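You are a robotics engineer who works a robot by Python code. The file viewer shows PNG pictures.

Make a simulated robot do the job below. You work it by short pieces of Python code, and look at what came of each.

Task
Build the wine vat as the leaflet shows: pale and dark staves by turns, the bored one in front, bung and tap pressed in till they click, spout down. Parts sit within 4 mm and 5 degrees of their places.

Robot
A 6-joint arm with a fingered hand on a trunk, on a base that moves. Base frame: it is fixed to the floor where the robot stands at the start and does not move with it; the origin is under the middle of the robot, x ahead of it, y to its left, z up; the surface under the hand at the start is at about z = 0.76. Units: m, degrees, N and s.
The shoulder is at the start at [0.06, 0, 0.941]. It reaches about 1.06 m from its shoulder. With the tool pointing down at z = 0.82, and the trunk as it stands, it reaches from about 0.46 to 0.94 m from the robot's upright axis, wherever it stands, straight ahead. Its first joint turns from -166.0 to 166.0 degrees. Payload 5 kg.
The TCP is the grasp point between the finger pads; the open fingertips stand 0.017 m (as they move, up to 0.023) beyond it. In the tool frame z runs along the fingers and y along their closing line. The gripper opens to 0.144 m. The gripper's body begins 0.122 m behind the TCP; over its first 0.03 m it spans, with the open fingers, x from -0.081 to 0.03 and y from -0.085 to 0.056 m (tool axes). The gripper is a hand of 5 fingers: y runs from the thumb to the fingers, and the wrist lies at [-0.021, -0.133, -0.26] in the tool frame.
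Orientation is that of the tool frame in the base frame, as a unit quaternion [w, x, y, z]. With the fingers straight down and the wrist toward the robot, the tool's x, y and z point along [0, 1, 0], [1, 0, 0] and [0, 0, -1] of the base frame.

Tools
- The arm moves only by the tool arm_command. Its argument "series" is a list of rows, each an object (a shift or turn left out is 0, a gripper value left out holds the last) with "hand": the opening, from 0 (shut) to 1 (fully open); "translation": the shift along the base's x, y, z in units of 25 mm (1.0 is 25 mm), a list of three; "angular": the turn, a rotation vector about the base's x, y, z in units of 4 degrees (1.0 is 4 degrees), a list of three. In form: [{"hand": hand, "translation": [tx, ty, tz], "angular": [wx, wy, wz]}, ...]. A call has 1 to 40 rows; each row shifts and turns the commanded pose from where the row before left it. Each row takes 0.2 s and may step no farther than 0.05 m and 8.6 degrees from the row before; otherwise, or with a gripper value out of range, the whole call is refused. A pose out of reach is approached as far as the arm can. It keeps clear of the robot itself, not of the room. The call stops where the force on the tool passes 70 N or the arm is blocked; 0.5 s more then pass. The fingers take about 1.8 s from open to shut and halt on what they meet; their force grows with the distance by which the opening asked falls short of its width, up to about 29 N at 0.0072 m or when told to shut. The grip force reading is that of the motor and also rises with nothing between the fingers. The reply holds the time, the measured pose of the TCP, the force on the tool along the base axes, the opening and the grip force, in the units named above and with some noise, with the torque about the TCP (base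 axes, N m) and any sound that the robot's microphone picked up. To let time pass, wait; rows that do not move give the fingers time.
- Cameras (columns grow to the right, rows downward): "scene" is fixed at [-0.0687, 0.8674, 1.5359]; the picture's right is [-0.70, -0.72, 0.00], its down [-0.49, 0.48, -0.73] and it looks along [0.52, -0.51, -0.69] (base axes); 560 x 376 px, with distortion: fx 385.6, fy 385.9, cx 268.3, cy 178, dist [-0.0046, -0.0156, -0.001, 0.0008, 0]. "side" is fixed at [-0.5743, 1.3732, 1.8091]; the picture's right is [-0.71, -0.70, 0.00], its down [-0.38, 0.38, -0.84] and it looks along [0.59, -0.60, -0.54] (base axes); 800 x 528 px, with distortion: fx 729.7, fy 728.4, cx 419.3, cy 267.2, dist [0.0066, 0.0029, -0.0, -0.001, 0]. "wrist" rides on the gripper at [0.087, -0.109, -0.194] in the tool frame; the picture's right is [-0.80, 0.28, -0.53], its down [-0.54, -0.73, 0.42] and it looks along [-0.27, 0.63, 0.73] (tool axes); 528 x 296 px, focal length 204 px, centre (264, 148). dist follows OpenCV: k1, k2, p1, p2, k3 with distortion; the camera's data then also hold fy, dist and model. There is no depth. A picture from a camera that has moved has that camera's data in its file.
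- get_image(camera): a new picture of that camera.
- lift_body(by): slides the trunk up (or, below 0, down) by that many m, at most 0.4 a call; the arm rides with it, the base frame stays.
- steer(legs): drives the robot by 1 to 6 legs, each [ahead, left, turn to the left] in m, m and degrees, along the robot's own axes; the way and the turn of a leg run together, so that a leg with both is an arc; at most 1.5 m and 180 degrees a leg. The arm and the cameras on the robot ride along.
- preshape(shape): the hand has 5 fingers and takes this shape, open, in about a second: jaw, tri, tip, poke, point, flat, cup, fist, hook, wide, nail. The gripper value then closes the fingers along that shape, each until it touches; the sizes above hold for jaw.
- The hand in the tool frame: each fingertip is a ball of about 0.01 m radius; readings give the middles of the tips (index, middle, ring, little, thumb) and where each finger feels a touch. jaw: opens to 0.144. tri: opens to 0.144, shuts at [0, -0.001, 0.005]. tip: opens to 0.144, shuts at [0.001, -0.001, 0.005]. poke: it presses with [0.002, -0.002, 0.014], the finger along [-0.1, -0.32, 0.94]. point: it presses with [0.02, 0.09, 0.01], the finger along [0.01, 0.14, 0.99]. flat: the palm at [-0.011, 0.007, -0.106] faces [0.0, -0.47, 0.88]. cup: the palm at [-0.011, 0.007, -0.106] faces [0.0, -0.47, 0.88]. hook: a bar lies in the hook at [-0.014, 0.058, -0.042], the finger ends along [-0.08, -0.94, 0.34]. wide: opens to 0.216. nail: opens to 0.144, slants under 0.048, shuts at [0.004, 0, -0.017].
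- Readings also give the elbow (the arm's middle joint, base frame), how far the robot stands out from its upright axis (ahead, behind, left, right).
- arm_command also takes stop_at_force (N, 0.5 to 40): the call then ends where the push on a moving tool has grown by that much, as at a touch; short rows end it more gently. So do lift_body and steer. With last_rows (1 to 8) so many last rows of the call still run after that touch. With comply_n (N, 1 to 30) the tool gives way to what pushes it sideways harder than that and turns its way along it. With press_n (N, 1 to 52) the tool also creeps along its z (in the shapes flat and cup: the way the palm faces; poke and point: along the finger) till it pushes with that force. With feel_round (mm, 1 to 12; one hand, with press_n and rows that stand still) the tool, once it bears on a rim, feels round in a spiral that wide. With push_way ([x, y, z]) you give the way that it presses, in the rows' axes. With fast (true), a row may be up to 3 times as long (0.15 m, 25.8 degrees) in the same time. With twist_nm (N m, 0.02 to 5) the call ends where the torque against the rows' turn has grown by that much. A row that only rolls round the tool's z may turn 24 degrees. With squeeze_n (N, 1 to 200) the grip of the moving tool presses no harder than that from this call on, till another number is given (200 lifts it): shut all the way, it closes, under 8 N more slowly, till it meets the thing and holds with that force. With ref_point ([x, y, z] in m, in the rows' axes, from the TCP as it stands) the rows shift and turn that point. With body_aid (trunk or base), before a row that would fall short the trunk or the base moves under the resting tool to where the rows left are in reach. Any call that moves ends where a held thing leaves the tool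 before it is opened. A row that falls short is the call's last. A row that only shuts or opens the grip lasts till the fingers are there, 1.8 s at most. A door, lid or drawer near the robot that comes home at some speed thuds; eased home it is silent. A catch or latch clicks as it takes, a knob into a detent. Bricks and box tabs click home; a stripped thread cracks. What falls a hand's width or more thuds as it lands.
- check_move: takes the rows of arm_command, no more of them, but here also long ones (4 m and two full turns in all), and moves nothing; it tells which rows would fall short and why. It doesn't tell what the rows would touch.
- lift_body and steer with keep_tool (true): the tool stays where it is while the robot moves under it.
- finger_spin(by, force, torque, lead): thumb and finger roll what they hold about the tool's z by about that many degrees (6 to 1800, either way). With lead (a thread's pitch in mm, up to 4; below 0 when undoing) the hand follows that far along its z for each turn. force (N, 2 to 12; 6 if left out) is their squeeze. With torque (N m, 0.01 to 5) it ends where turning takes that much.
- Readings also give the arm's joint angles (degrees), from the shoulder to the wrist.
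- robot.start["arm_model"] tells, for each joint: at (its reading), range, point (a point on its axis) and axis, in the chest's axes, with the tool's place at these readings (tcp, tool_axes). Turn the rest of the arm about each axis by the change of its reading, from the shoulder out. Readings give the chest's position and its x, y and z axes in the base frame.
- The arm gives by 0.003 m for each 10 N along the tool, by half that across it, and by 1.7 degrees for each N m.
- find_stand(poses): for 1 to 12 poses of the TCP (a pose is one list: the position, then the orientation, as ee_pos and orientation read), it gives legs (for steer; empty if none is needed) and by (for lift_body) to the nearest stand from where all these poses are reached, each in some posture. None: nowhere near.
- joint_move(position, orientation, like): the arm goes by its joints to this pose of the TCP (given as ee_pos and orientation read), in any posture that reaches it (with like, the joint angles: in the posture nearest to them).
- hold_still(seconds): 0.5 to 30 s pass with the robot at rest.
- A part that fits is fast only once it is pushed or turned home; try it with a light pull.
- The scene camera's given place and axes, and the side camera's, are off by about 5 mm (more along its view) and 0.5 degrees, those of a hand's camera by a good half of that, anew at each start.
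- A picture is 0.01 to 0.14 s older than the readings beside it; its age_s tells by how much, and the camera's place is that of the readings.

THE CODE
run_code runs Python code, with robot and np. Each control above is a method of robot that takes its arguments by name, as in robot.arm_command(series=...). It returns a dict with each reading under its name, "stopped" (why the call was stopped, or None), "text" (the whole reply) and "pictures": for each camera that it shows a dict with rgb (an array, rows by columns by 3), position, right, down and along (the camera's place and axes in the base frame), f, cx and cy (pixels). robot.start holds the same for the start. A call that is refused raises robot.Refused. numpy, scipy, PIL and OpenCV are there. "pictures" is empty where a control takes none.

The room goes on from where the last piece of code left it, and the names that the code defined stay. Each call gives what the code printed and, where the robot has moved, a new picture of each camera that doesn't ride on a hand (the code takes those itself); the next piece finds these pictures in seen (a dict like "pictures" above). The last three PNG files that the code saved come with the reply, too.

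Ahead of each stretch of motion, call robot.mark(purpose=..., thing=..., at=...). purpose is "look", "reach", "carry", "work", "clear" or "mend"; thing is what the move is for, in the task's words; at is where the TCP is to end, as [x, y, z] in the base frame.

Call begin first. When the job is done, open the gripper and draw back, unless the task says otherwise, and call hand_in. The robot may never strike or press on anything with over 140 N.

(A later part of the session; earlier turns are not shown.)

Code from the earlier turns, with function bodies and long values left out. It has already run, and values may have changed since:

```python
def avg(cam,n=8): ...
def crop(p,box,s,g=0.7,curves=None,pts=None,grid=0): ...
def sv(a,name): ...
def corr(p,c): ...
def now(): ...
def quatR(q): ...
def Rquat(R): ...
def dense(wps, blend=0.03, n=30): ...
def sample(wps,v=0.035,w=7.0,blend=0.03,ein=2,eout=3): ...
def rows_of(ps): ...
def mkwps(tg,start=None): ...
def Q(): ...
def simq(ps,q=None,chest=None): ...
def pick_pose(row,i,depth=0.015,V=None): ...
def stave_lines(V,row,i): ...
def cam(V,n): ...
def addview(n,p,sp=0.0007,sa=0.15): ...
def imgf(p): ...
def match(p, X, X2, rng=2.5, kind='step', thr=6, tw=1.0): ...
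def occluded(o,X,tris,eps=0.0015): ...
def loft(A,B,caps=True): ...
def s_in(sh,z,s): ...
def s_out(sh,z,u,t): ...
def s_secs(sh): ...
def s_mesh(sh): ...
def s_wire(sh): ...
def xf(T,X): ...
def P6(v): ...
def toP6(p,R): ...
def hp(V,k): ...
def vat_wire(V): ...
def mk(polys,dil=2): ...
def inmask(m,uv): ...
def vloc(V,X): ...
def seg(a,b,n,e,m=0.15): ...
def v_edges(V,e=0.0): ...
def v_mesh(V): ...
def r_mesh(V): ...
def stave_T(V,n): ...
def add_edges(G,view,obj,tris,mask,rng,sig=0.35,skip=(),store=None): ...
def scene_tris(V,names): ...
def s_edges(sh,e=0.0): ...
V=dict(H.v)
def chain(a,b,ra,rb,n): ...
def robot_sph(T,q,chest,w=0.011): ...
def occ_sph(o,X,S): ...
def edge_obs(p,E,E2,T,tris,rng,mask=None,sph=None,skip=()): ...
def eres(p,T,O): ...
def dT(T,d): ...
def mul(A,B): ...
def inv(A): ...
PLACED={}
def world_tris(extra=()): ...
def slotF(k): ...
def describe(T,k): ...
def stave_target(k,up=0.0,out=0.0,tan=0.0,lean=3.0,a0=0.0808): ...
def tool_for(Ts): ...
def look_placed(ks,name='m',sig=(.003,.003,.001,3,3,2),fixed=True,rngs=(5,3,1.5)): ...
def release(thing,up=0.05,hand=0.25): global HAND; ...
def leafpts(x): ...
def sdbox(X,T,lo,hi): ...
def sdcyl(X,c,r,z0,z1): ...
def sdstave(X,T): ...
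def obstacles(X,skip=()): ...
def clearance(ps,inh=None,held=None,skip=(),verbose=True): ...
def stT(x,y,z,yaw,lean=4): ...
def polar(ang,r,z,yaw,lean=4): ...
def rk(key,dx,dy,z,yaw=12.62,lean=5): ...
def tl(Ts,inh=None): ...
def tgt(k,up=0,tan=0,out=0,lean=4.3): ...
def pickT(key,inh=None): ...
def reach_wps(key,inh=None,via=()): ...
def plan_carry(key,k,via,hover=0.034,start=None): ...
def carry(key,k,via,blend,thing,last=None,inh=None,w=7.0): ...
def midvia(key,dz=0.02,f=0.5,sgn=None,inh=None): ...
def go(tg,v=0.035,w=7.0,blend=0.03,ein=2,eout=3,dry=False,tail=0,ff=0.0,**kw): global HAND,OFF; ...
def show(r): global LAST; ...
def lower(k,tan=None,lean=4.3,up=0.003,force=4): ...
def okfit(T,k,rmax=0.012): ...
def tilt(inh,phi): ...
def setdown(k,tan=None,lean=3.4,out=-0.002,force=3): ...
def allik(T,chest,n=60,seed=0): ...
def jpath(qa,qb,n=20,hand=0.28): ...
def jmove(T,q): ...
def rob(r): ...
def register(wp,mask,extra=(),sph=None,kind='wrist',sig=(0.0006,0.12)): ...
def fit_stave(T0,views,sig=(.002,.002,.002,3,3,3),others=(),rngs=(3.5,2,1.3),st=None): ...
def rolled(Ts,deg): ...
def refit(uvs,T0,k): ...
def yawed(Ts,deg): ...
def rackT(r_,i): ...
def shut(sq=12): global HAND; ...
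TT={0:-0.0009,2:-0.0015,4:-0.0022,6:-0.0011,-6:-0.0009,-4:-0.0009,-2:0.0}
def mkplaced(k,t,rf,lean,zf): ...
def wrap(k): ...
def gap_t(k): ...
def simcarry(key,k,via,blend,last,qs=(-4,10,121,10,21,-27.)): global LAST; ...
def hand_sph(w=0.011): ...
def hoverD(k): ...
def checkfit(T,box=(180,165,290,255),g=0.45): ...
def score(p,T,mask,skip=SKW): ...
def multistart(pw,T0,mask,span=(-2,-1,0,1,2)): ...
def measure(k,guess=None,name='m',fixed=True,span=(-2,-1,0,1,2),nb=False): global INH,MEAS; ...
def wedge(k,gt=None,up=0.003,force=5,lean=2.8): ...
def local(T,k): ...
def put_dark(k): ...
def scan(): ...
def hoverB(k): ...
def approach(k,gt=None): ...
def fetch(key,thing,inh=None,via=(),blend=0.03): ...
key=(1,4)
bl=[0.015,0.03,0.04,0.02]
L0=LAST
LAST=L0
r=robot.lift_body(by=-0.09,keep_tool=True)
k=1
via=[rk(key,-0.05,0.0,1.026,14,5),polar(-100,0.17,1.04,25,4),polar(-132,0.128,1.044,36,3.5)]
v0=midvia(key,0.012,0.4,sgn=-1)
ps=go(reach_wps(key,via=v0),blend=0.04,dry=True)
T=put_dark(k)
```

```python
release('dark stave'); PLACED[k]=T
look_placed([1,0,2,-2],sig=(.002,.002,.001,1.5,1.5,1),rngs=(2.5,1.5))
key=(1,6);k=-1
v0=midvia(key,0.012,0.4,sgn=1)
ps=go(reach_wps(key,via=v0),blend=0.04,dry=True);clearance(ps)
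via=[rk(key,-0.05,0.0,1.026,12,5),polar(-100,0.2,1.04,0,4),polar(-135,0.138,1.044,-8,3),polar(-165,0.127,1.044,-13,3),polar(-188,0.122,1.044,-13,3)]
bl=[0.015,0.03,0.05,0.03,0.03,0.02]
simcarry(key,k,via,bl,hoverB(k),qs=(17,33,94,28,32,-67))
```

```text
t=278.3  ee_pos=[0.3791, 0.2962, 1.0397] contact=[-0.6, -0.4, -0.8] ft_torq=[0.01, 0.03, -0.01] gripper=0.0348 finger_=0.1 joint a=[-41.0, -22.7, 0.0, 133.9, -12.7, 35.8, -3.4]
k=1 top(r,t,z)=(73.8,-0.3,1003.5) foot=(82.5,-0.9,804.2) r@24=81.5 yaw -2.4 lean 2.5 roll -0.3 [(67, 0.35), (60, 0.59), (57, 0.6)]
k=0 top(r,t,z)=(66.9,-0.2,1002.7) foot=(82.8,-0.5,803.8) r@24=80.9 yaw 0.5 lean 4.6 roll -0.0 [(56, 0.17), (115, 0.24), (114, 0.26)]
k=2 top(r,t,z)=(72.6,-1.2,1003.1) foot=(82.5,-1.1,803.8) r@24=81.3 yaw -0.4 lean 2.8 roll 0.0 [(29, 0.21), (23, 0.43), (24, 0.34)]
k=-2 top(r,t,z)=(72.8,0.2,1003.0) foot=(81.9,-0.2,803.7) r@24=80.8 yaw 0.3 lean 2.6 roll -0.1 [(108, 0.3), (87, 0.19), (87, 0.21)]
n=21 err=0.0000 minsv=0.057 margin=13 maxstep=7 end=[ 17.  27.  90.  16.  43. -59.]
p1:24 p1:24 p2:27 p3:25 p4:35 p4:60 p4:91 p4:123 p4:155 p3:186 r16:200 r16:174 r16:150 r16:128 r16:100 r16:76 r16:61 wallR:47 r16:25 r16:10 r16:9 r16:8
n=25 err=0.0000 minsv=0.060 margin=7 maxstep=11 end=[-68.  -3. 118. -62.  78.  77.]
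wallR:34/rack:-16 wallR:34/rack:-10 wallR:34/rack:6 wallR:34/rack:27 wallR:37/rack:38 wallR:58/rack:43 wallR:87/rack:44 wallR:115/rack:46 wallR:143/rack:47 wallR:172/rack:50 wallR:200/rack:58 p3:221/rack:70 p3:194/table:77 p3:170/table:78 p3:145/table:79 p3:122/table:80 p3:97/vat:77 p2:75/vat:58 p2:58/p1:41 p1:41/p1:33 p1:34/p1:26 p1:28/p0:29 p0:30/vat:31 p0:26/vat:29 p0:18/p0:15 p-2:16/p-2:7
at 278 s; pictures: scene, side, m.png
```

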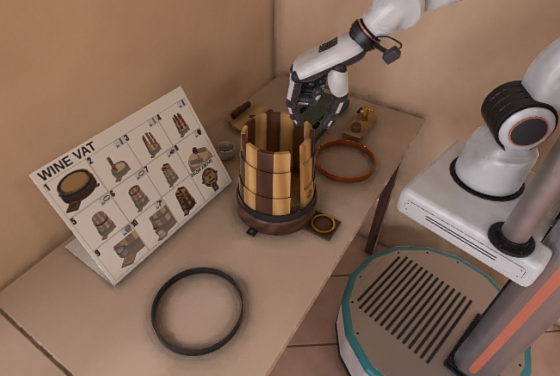

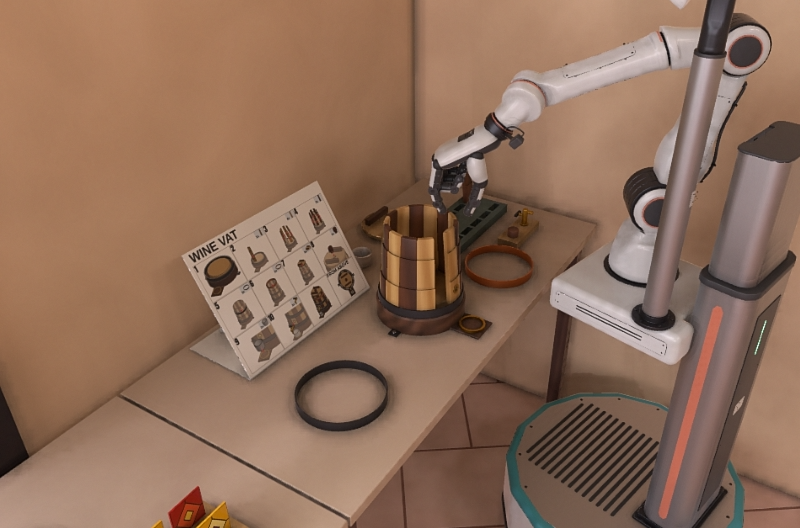

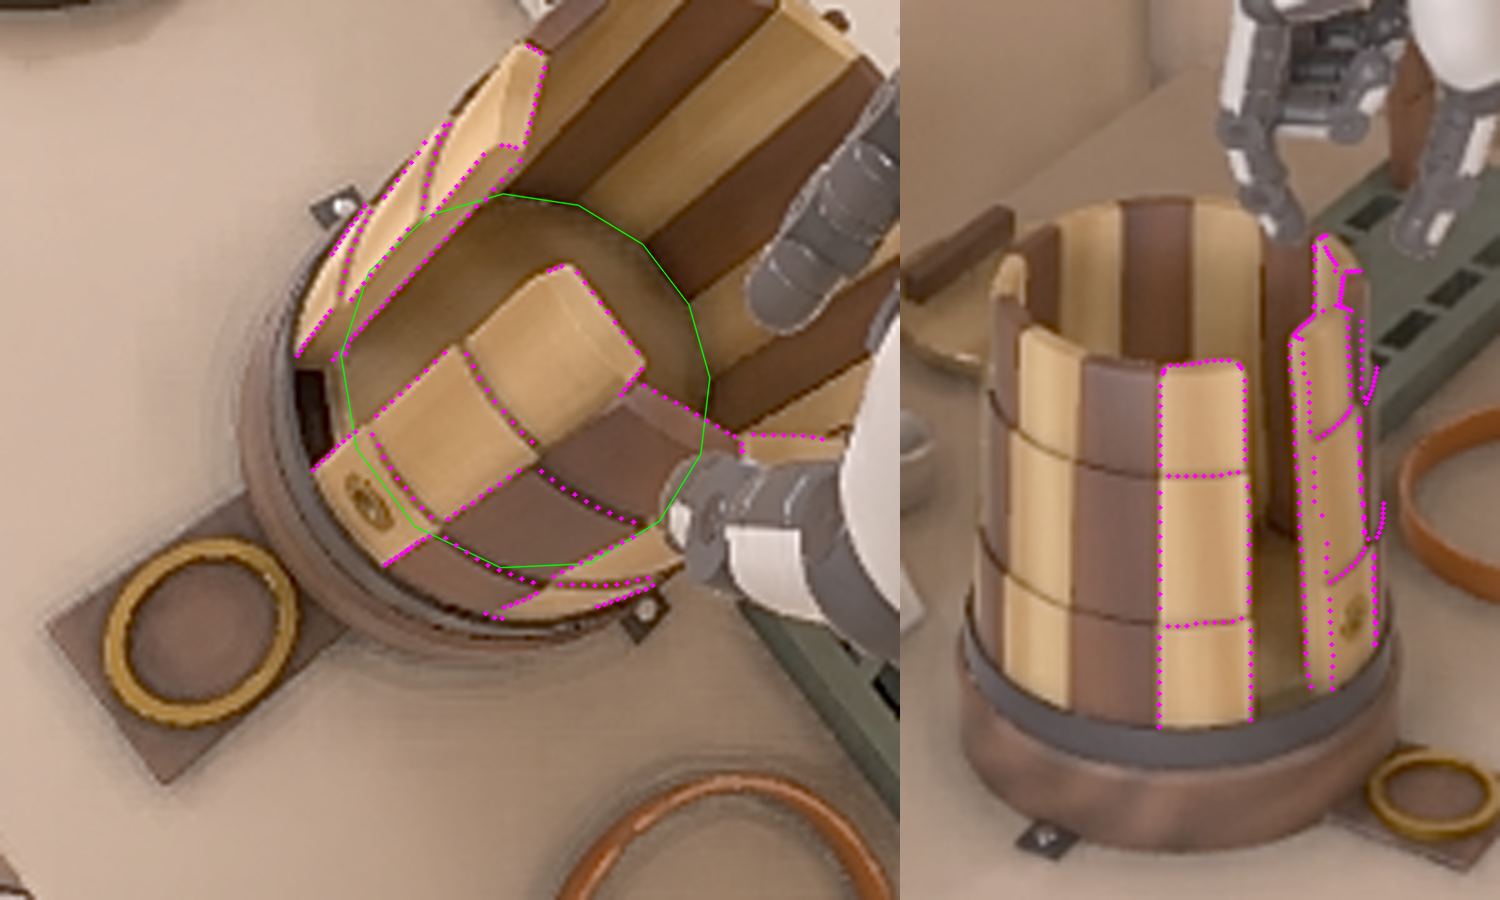

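```python
TT[0]=-0.0004;TT[-2]=0.0
fetch(key,'dark stave',via=v0,blend=0.04)
T=carry(key,k,via,bl,'dark stave',last=hoverB(k))
```

```text
t=283.5  ee_pos=[0.7204, -0.1233, 0.9484] contact=[-0.1, -0.7, -0.4] ft_torq=[0.01, -0.02, 0.01] gripper=0.0355 finger_=0.1 joint a=[17.4, 26.3, 0.0, 90.6, 17.0, 42.5, -60.2]
   off target mm [-1.4 -0.5 -1.7] deg [-0.01  0.09  0.5 ]
t=285.4  ee_pos=[0.7204, -0.1235, 0.9481] contact=[0.1, 0.9, 0.4] ft_torq=[-0.01, -0.07, -0.02] gripper=0.0047 finger_=11.9 joint a=[17.4, 26.4, 0.0, 90.7, 17.1, 42.5, -60.2]
   mean force: [0.06, 0.03, -0.08] | touch: [[0.0014, 0.0057, 0.0057], -, -, -, [0.0003, -0.0061, 0.0041]]
t=291.3  ee_pos=[0.3423, 0.3685, 1.0294] contact=[0.3, 1.0, -0.4] ft_torq=[0.0, -0.03, 0.0] gripper=0.0062 finger_=12.1 joint a=[-68.5, -3.4, 0.0, 117.8, -62.3, 78.6, 77.4]
   touch: [[0.0019, 0.0039, 0.0062], -, -, -, [-0.0002, -0.0065, 0.004]]
   off target mm [-0.7  0.8  0.8] deg [-0.06 -0.01 -0.39]
k=-1 top(r,t,z)=(95.0,1.9,1046.5) foot=(97.8,2.1,847.0) r@24=97.5 yaw 2.8 lean 0.8 roll 0.1 [(87, 0.28), (93, 0.23), (106, 0.27)] corr [ 0.4 -0.4 -0. ] [ 0.03 -0.09 -0.05] score 92 61
   in hand [ 4.5  1.9 18.4  4.5  0.3  0.2]
at 291 s; pictures: scene, side, m.png
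```

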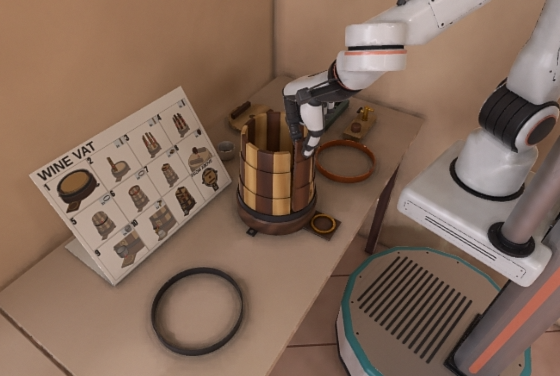

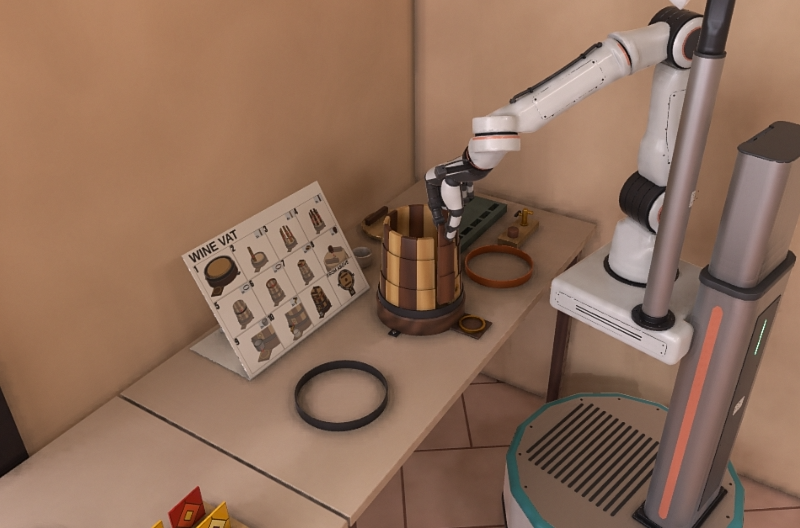

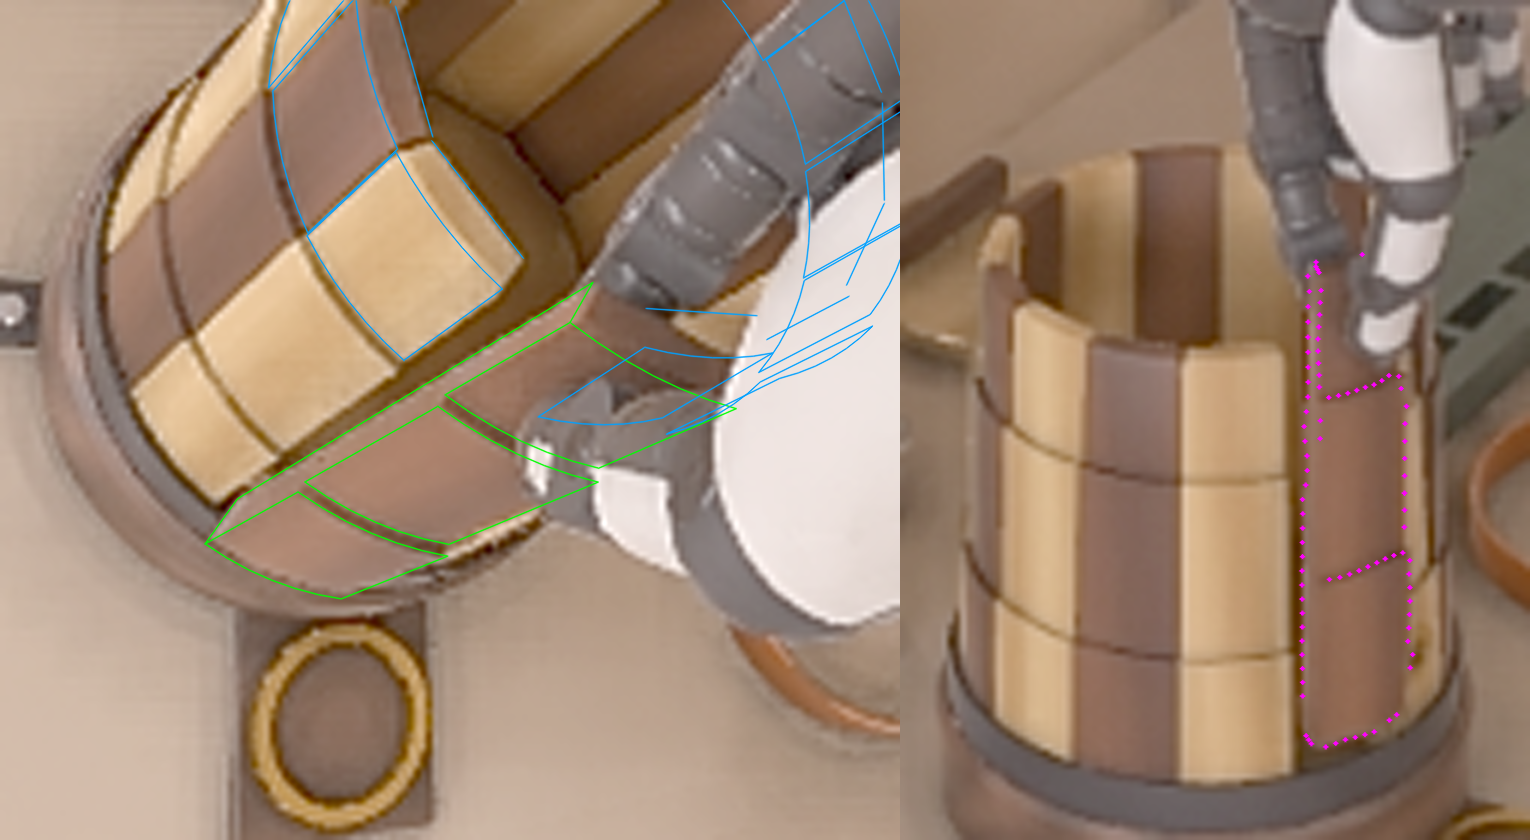

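```python
T=put_dark(k)
```

```text
t=292.8  ee_pos=[0.353, 0.3645, 1.0157] contact=[1.4, -1.2, -0.6] ft_torq=[0.0, -0.01, -0.01] gripper=0.0065 finger_=12.4 joint a=[-66.7, -1.6, 0.0, 117.6, -61.4, 77.6, 79.2]
   touch: [[0.0005, 0.0054, 0.0064], -, -, -, [-0.0004, -0.0056, 0.0037]]
   off target mm [-0.6 -0.8 -0. ] deg [-0.1  -0.2   0.14]
k=-1 top(r,t,z)=(83.3,-0.5,1033.8) foot=(91.2,2.4,834.5) r@24=90.2 yaw -0.9 lean 2.3 roll 0.8 [(87, 0.45), (100, 0.28), (100, 0.34)] corr [-0.6 -0.6  0.1] [-0.01  0.05 -0.07] score 85 83
   in hand [ 5.3  1.1 18.8  3.3  1.   0.9]
   nb k=-2 top(r,t,z)=(72.8,0.0,1003.0) foot=(82.8,-0.2,803.7) r@24=81.6 yaw 0.2 lean 2.9 roll -0.0 [(74, 0.22), (87, 0.19), (87, 0.22)]
   nb k=0 top(r,t,z)=(66.7,0.1,1003.0) foot=(83.5,0.6,804.2) r@24=81.5 yaw 0.5 lean 4.8 roll 0.2 [(14, 0.19), (35, 0.18), (28, 0.26)]
t=295.3 STOP:stopped in row 9: the force on the tool changed by as much as was aske ee_pos=[0.3636, 0.3618, 0.9865] contact=[-0.3, 0.2, 0.5] ft_torq=[0.01, 0.01, 0.01] gripper=0.0069 finger_=11.8 joint a=[-64.9, 0.5, 0.0, 119.4, -61.0, 72.7, 81.6]
   touch: [[0.0006, 0.0052, 0.0055], -, -, -, [0.0004, -0.0061, 0.0043]]
   off target mm [ 2.5 -0.6  5.2] deg [ 0.3  -0.27 -0.39]
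k=-1 top(r,t,z)=(70.5,-1.7,1004.5) foot=(83.3,0.4,805.4) r@24=81.8 yaw -2.2 lean 3.7 roll 0.5 [(44, 0.35), (67, 0.16), (71, 0.22)] corr [0.1 0.1 0.2] [ 0.08 -0.05 -0.03] score 88 87
   in hand [ 6.1  1.1 17.9  1.6  2.1  1.2]
   nb k=-2 top(r,t,z)=(72.8,-0.0,1003.1) foot=(82.9,-0.0,803.8) r@24=81.7 yaw 0.1 lean 2.9 roll 0.0 [(70, 0.17), (86, 0.2), (87, 0.24)]
   nb k=0 top(r,t,z)=(73.0,-1.5,1003.8) foot=(82.9,-0.4,804.5) r@24=81.8 yaw -1.6 lean 2.9 roll 0.2 [(24, 0.21), (58, 0.24), (54, 0.27)]
at 295 s; pictures: scene, side, m0.png, m.png
```

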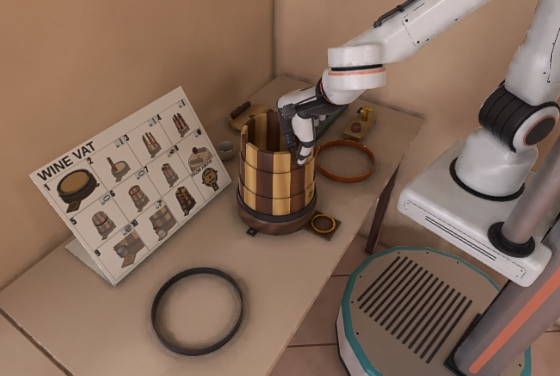

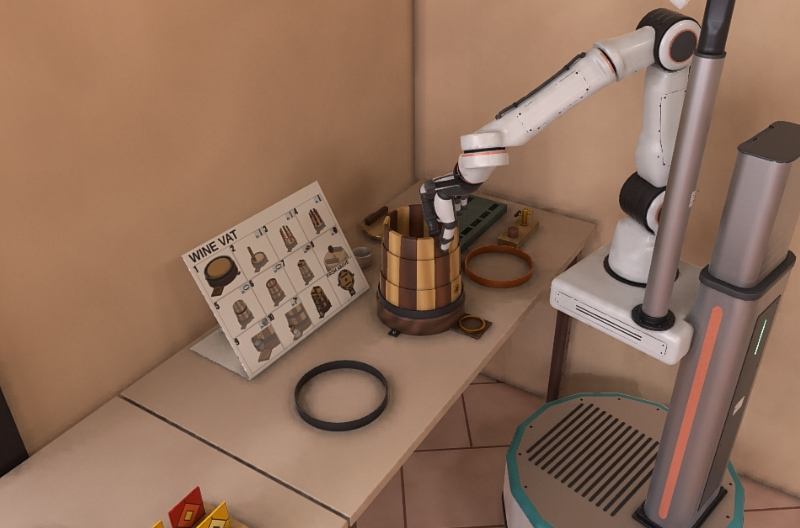

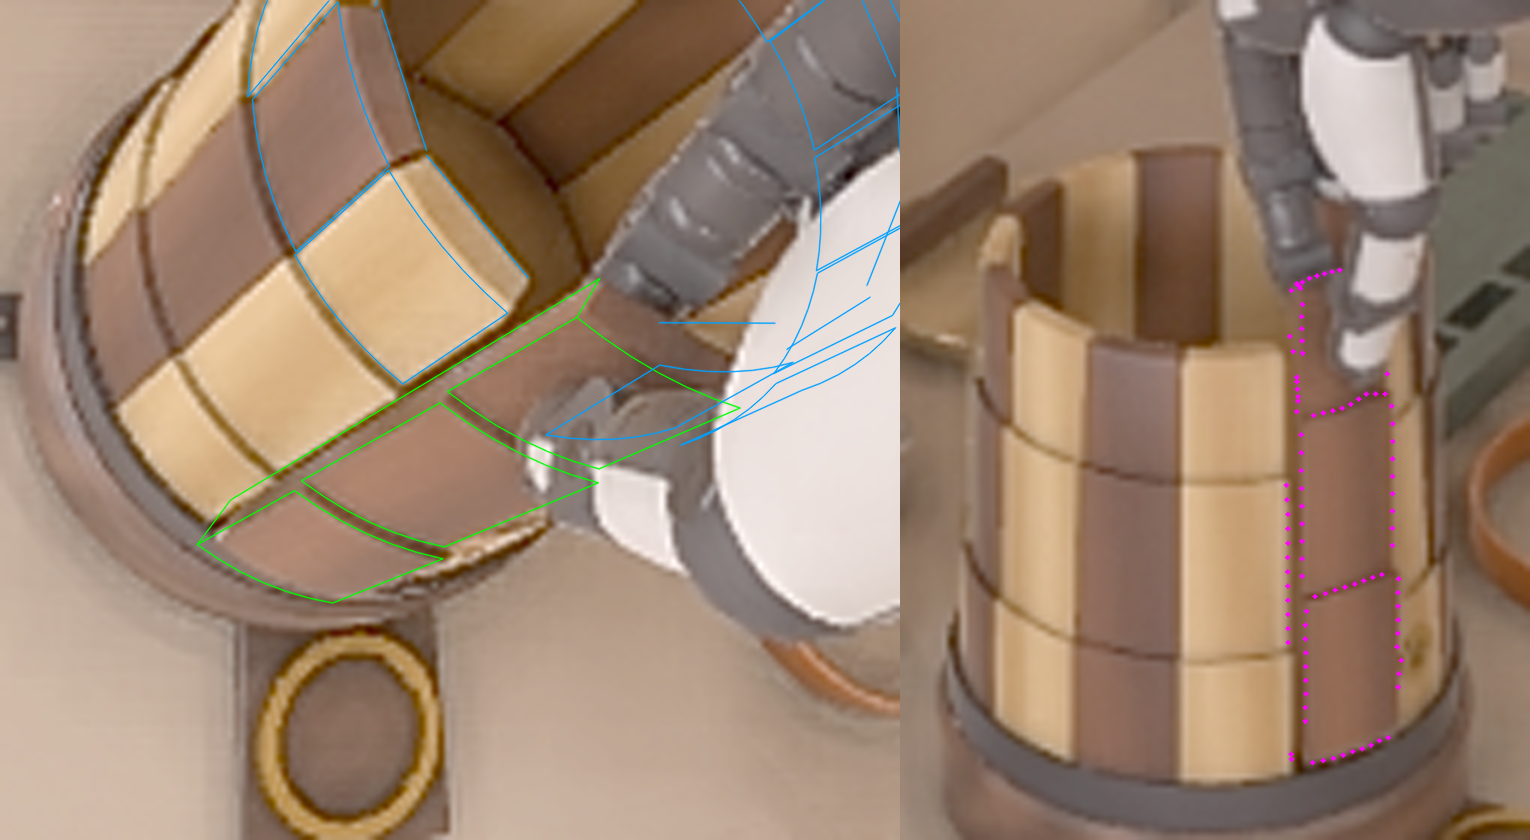

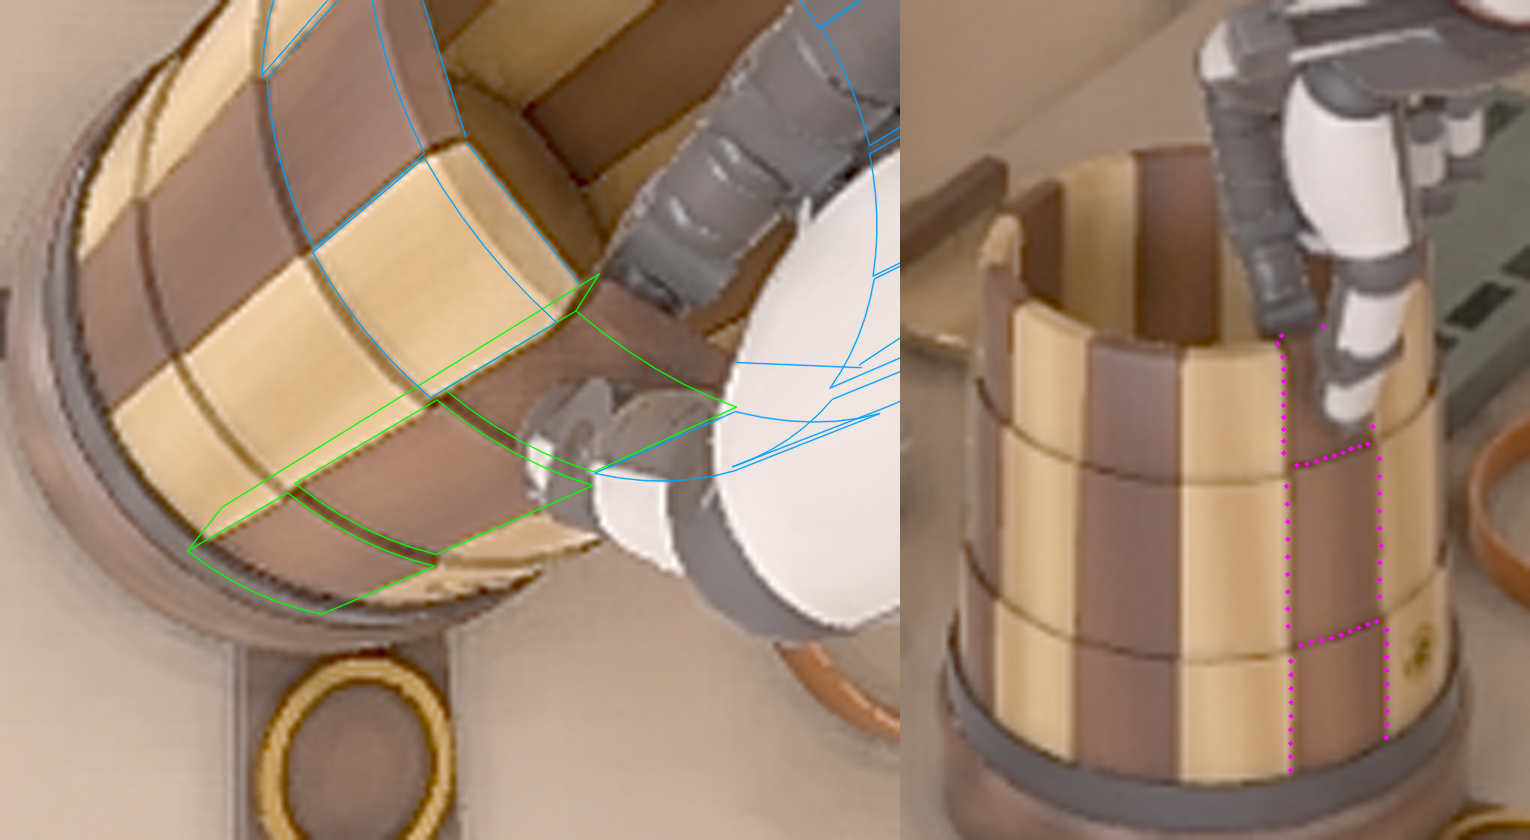

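```python
r=go([tool_for(tgt(k,-0.0015,-0.0006,0,2.7))],v=0.004,w=1,ein=0,eout=0,stop_at_force=4)
T=measure(k,span=(-1,0,1),nb=True)
```

```text
t=296.4 STOP:stopped in row 3: the force on the tool changed by as much as was aske ee_pos=[0.3615, 0.3628, 0.9863] contact=[0.0, -0.7, 0.0] ft_torq=[0.01, 0.0, 0.02] gripper=0.007 finger_=12.4 joint a=[-65.5, 0.4, 0.0, 119.7, -61.6, 72.4, 81.3]
   touch: [[0.0015, 0.0052, 0.0046], -, -, -, [0.0005, -0.0062, 0.0036]]
   off target mm [ 0.5 -0.4  2.5] deg [ 0.28  0.56 -0.92]
k=-1 top(r,t,z)=(72.5,0.2,1004.1) foot=(82.7,-0.4,804.9) r@24=81.5 yaw -2.6 lean 2.9 roll -0.3 [(41, 0.24), (74, 0.19), (74, 0.23)] corr [-0.2 -0.1  0.1] [ 0.04 -0.05 -0.05] score 88 88
   in hand [ 6.   2.  17.9 -0.2  1.8  0.8]
   nb k=-2 top(r,t,z)=(72.7,0.0,1003.0) foot=(82.9,-0.1,803.8) r@24=81.7 yaw 0.1 lean 2.9 roll -0.0 [(69, 0.15), (85, 0.2), (87, 0.23)]
   nb k=0 top(r,t,z)=(72.5,-1.5,1003.8) foot=(82.6,-1.3,804.6) r@24=81.5 yaw -1.7 lean 2.9 roll -0.0 [(18, 0.2), (55, 0.2), (45, 0.23)]
at 296 s; pictures: scene, side, m.png
```

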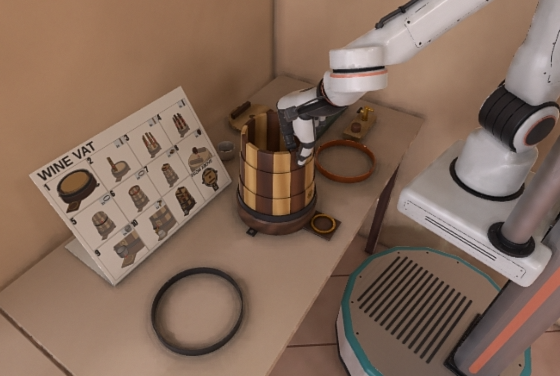

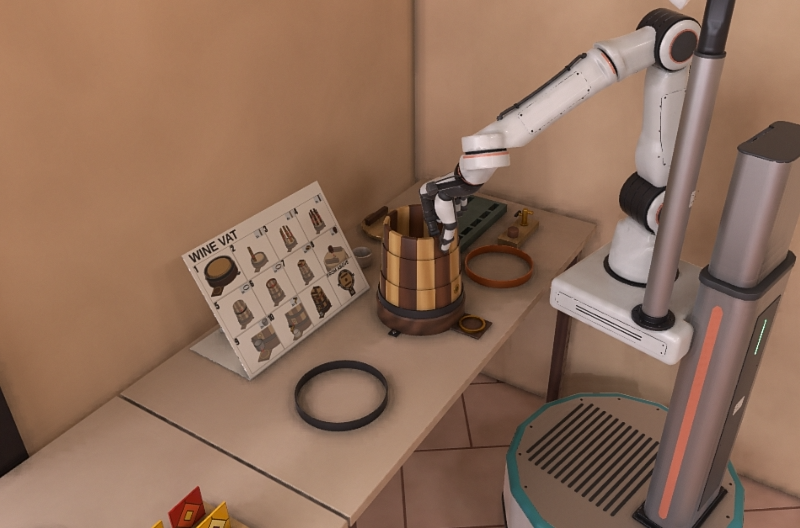

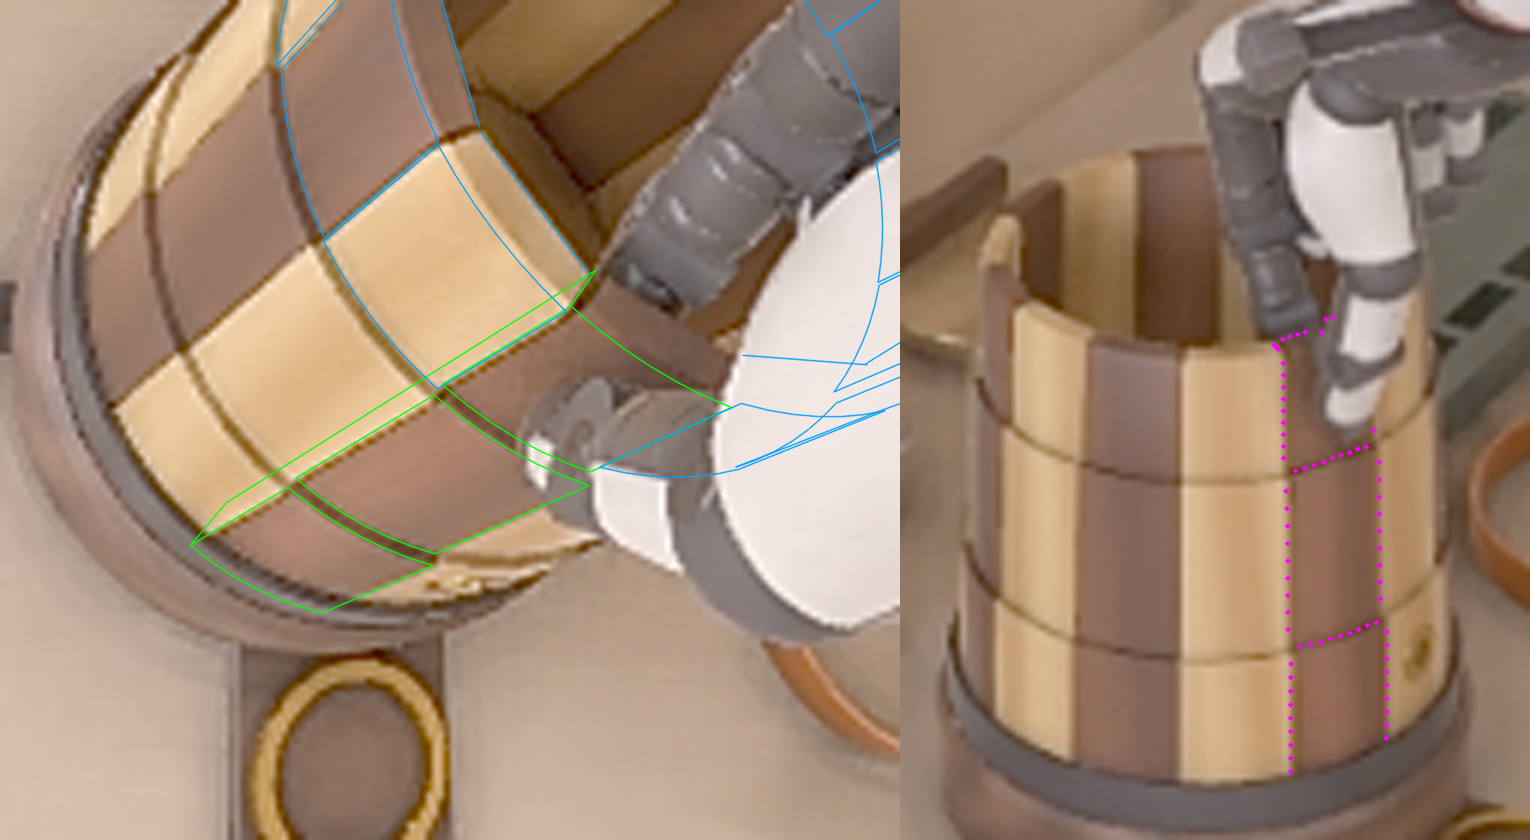

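```python
release('dark stave'); PLACED[k]=T
look_placed([-1,0,-2,1],sig=(.002,.002,.001,1.5,1.5,1),rngs=(2.5,1.5))
S1=corr(avg('side',8),V['side']);C1=corr(avg('scene',8),V['scene'])
sv(np.hstack([crop(S1,(280,345,400,440),7,0.6),crop(S1,(450,200,550,295),7,0.6)]),'h.png')
sv(np.hstack([crop(C1,(25,80,240,290),4,0.8),crop(S1,(175,175,385,385),4,0.8)]),'l.png')
```

```text
t=299.0  ee_pos=[0.3629, 0.363, 1.0353] contact=[1.2, 0.7, 0.0] ft_torq=[-0.01, 0.03, 0.0] gripper=0.0355 finger_=0.1 joint a=[-65.3, -2.5, 0.0, 115.6, -61.6, 78.6, 73.5]
k=-1 top(r,t,z)=(72.5,-0.3,1003.9) foot=(82.6,-0.4,804.7) r@24=81.4 yaw -3.0 lean 2.9 roll -0.2 [(51, 0.43), (82, 0.2), (78, 0.17)]
k=0 top(r,t,z)=(73.4,-0.8,1004.0) foot=(82.2,-1.6,804.7) r@24=81.2 yaw -1.6 lean 2.5 roll -0.3 [(27, 0.27), (67, 0.21), (58, 0.19)]
k=-2 top(r,t,z)=(72.8,0.1,1003.0) foot=(82.7,0.0,803.8) r@24=81.5 yaw 0.2 lean 2.8 roll -0.0 [(78, 0.12), (86, 0.2), (87, 0.23)]
k=1 top(r,t,z)=(73.1,-0.5,1003.6) foot=(81.8,-1.2,804.3) r@24=80.8 yaw -2.5 lean 2.5 roll -0.3 [(1, 1.04), (18, 0.4), (18, 0.11)]
at 299 s; pictures: scene, side, m.png, h.png, l.png
```

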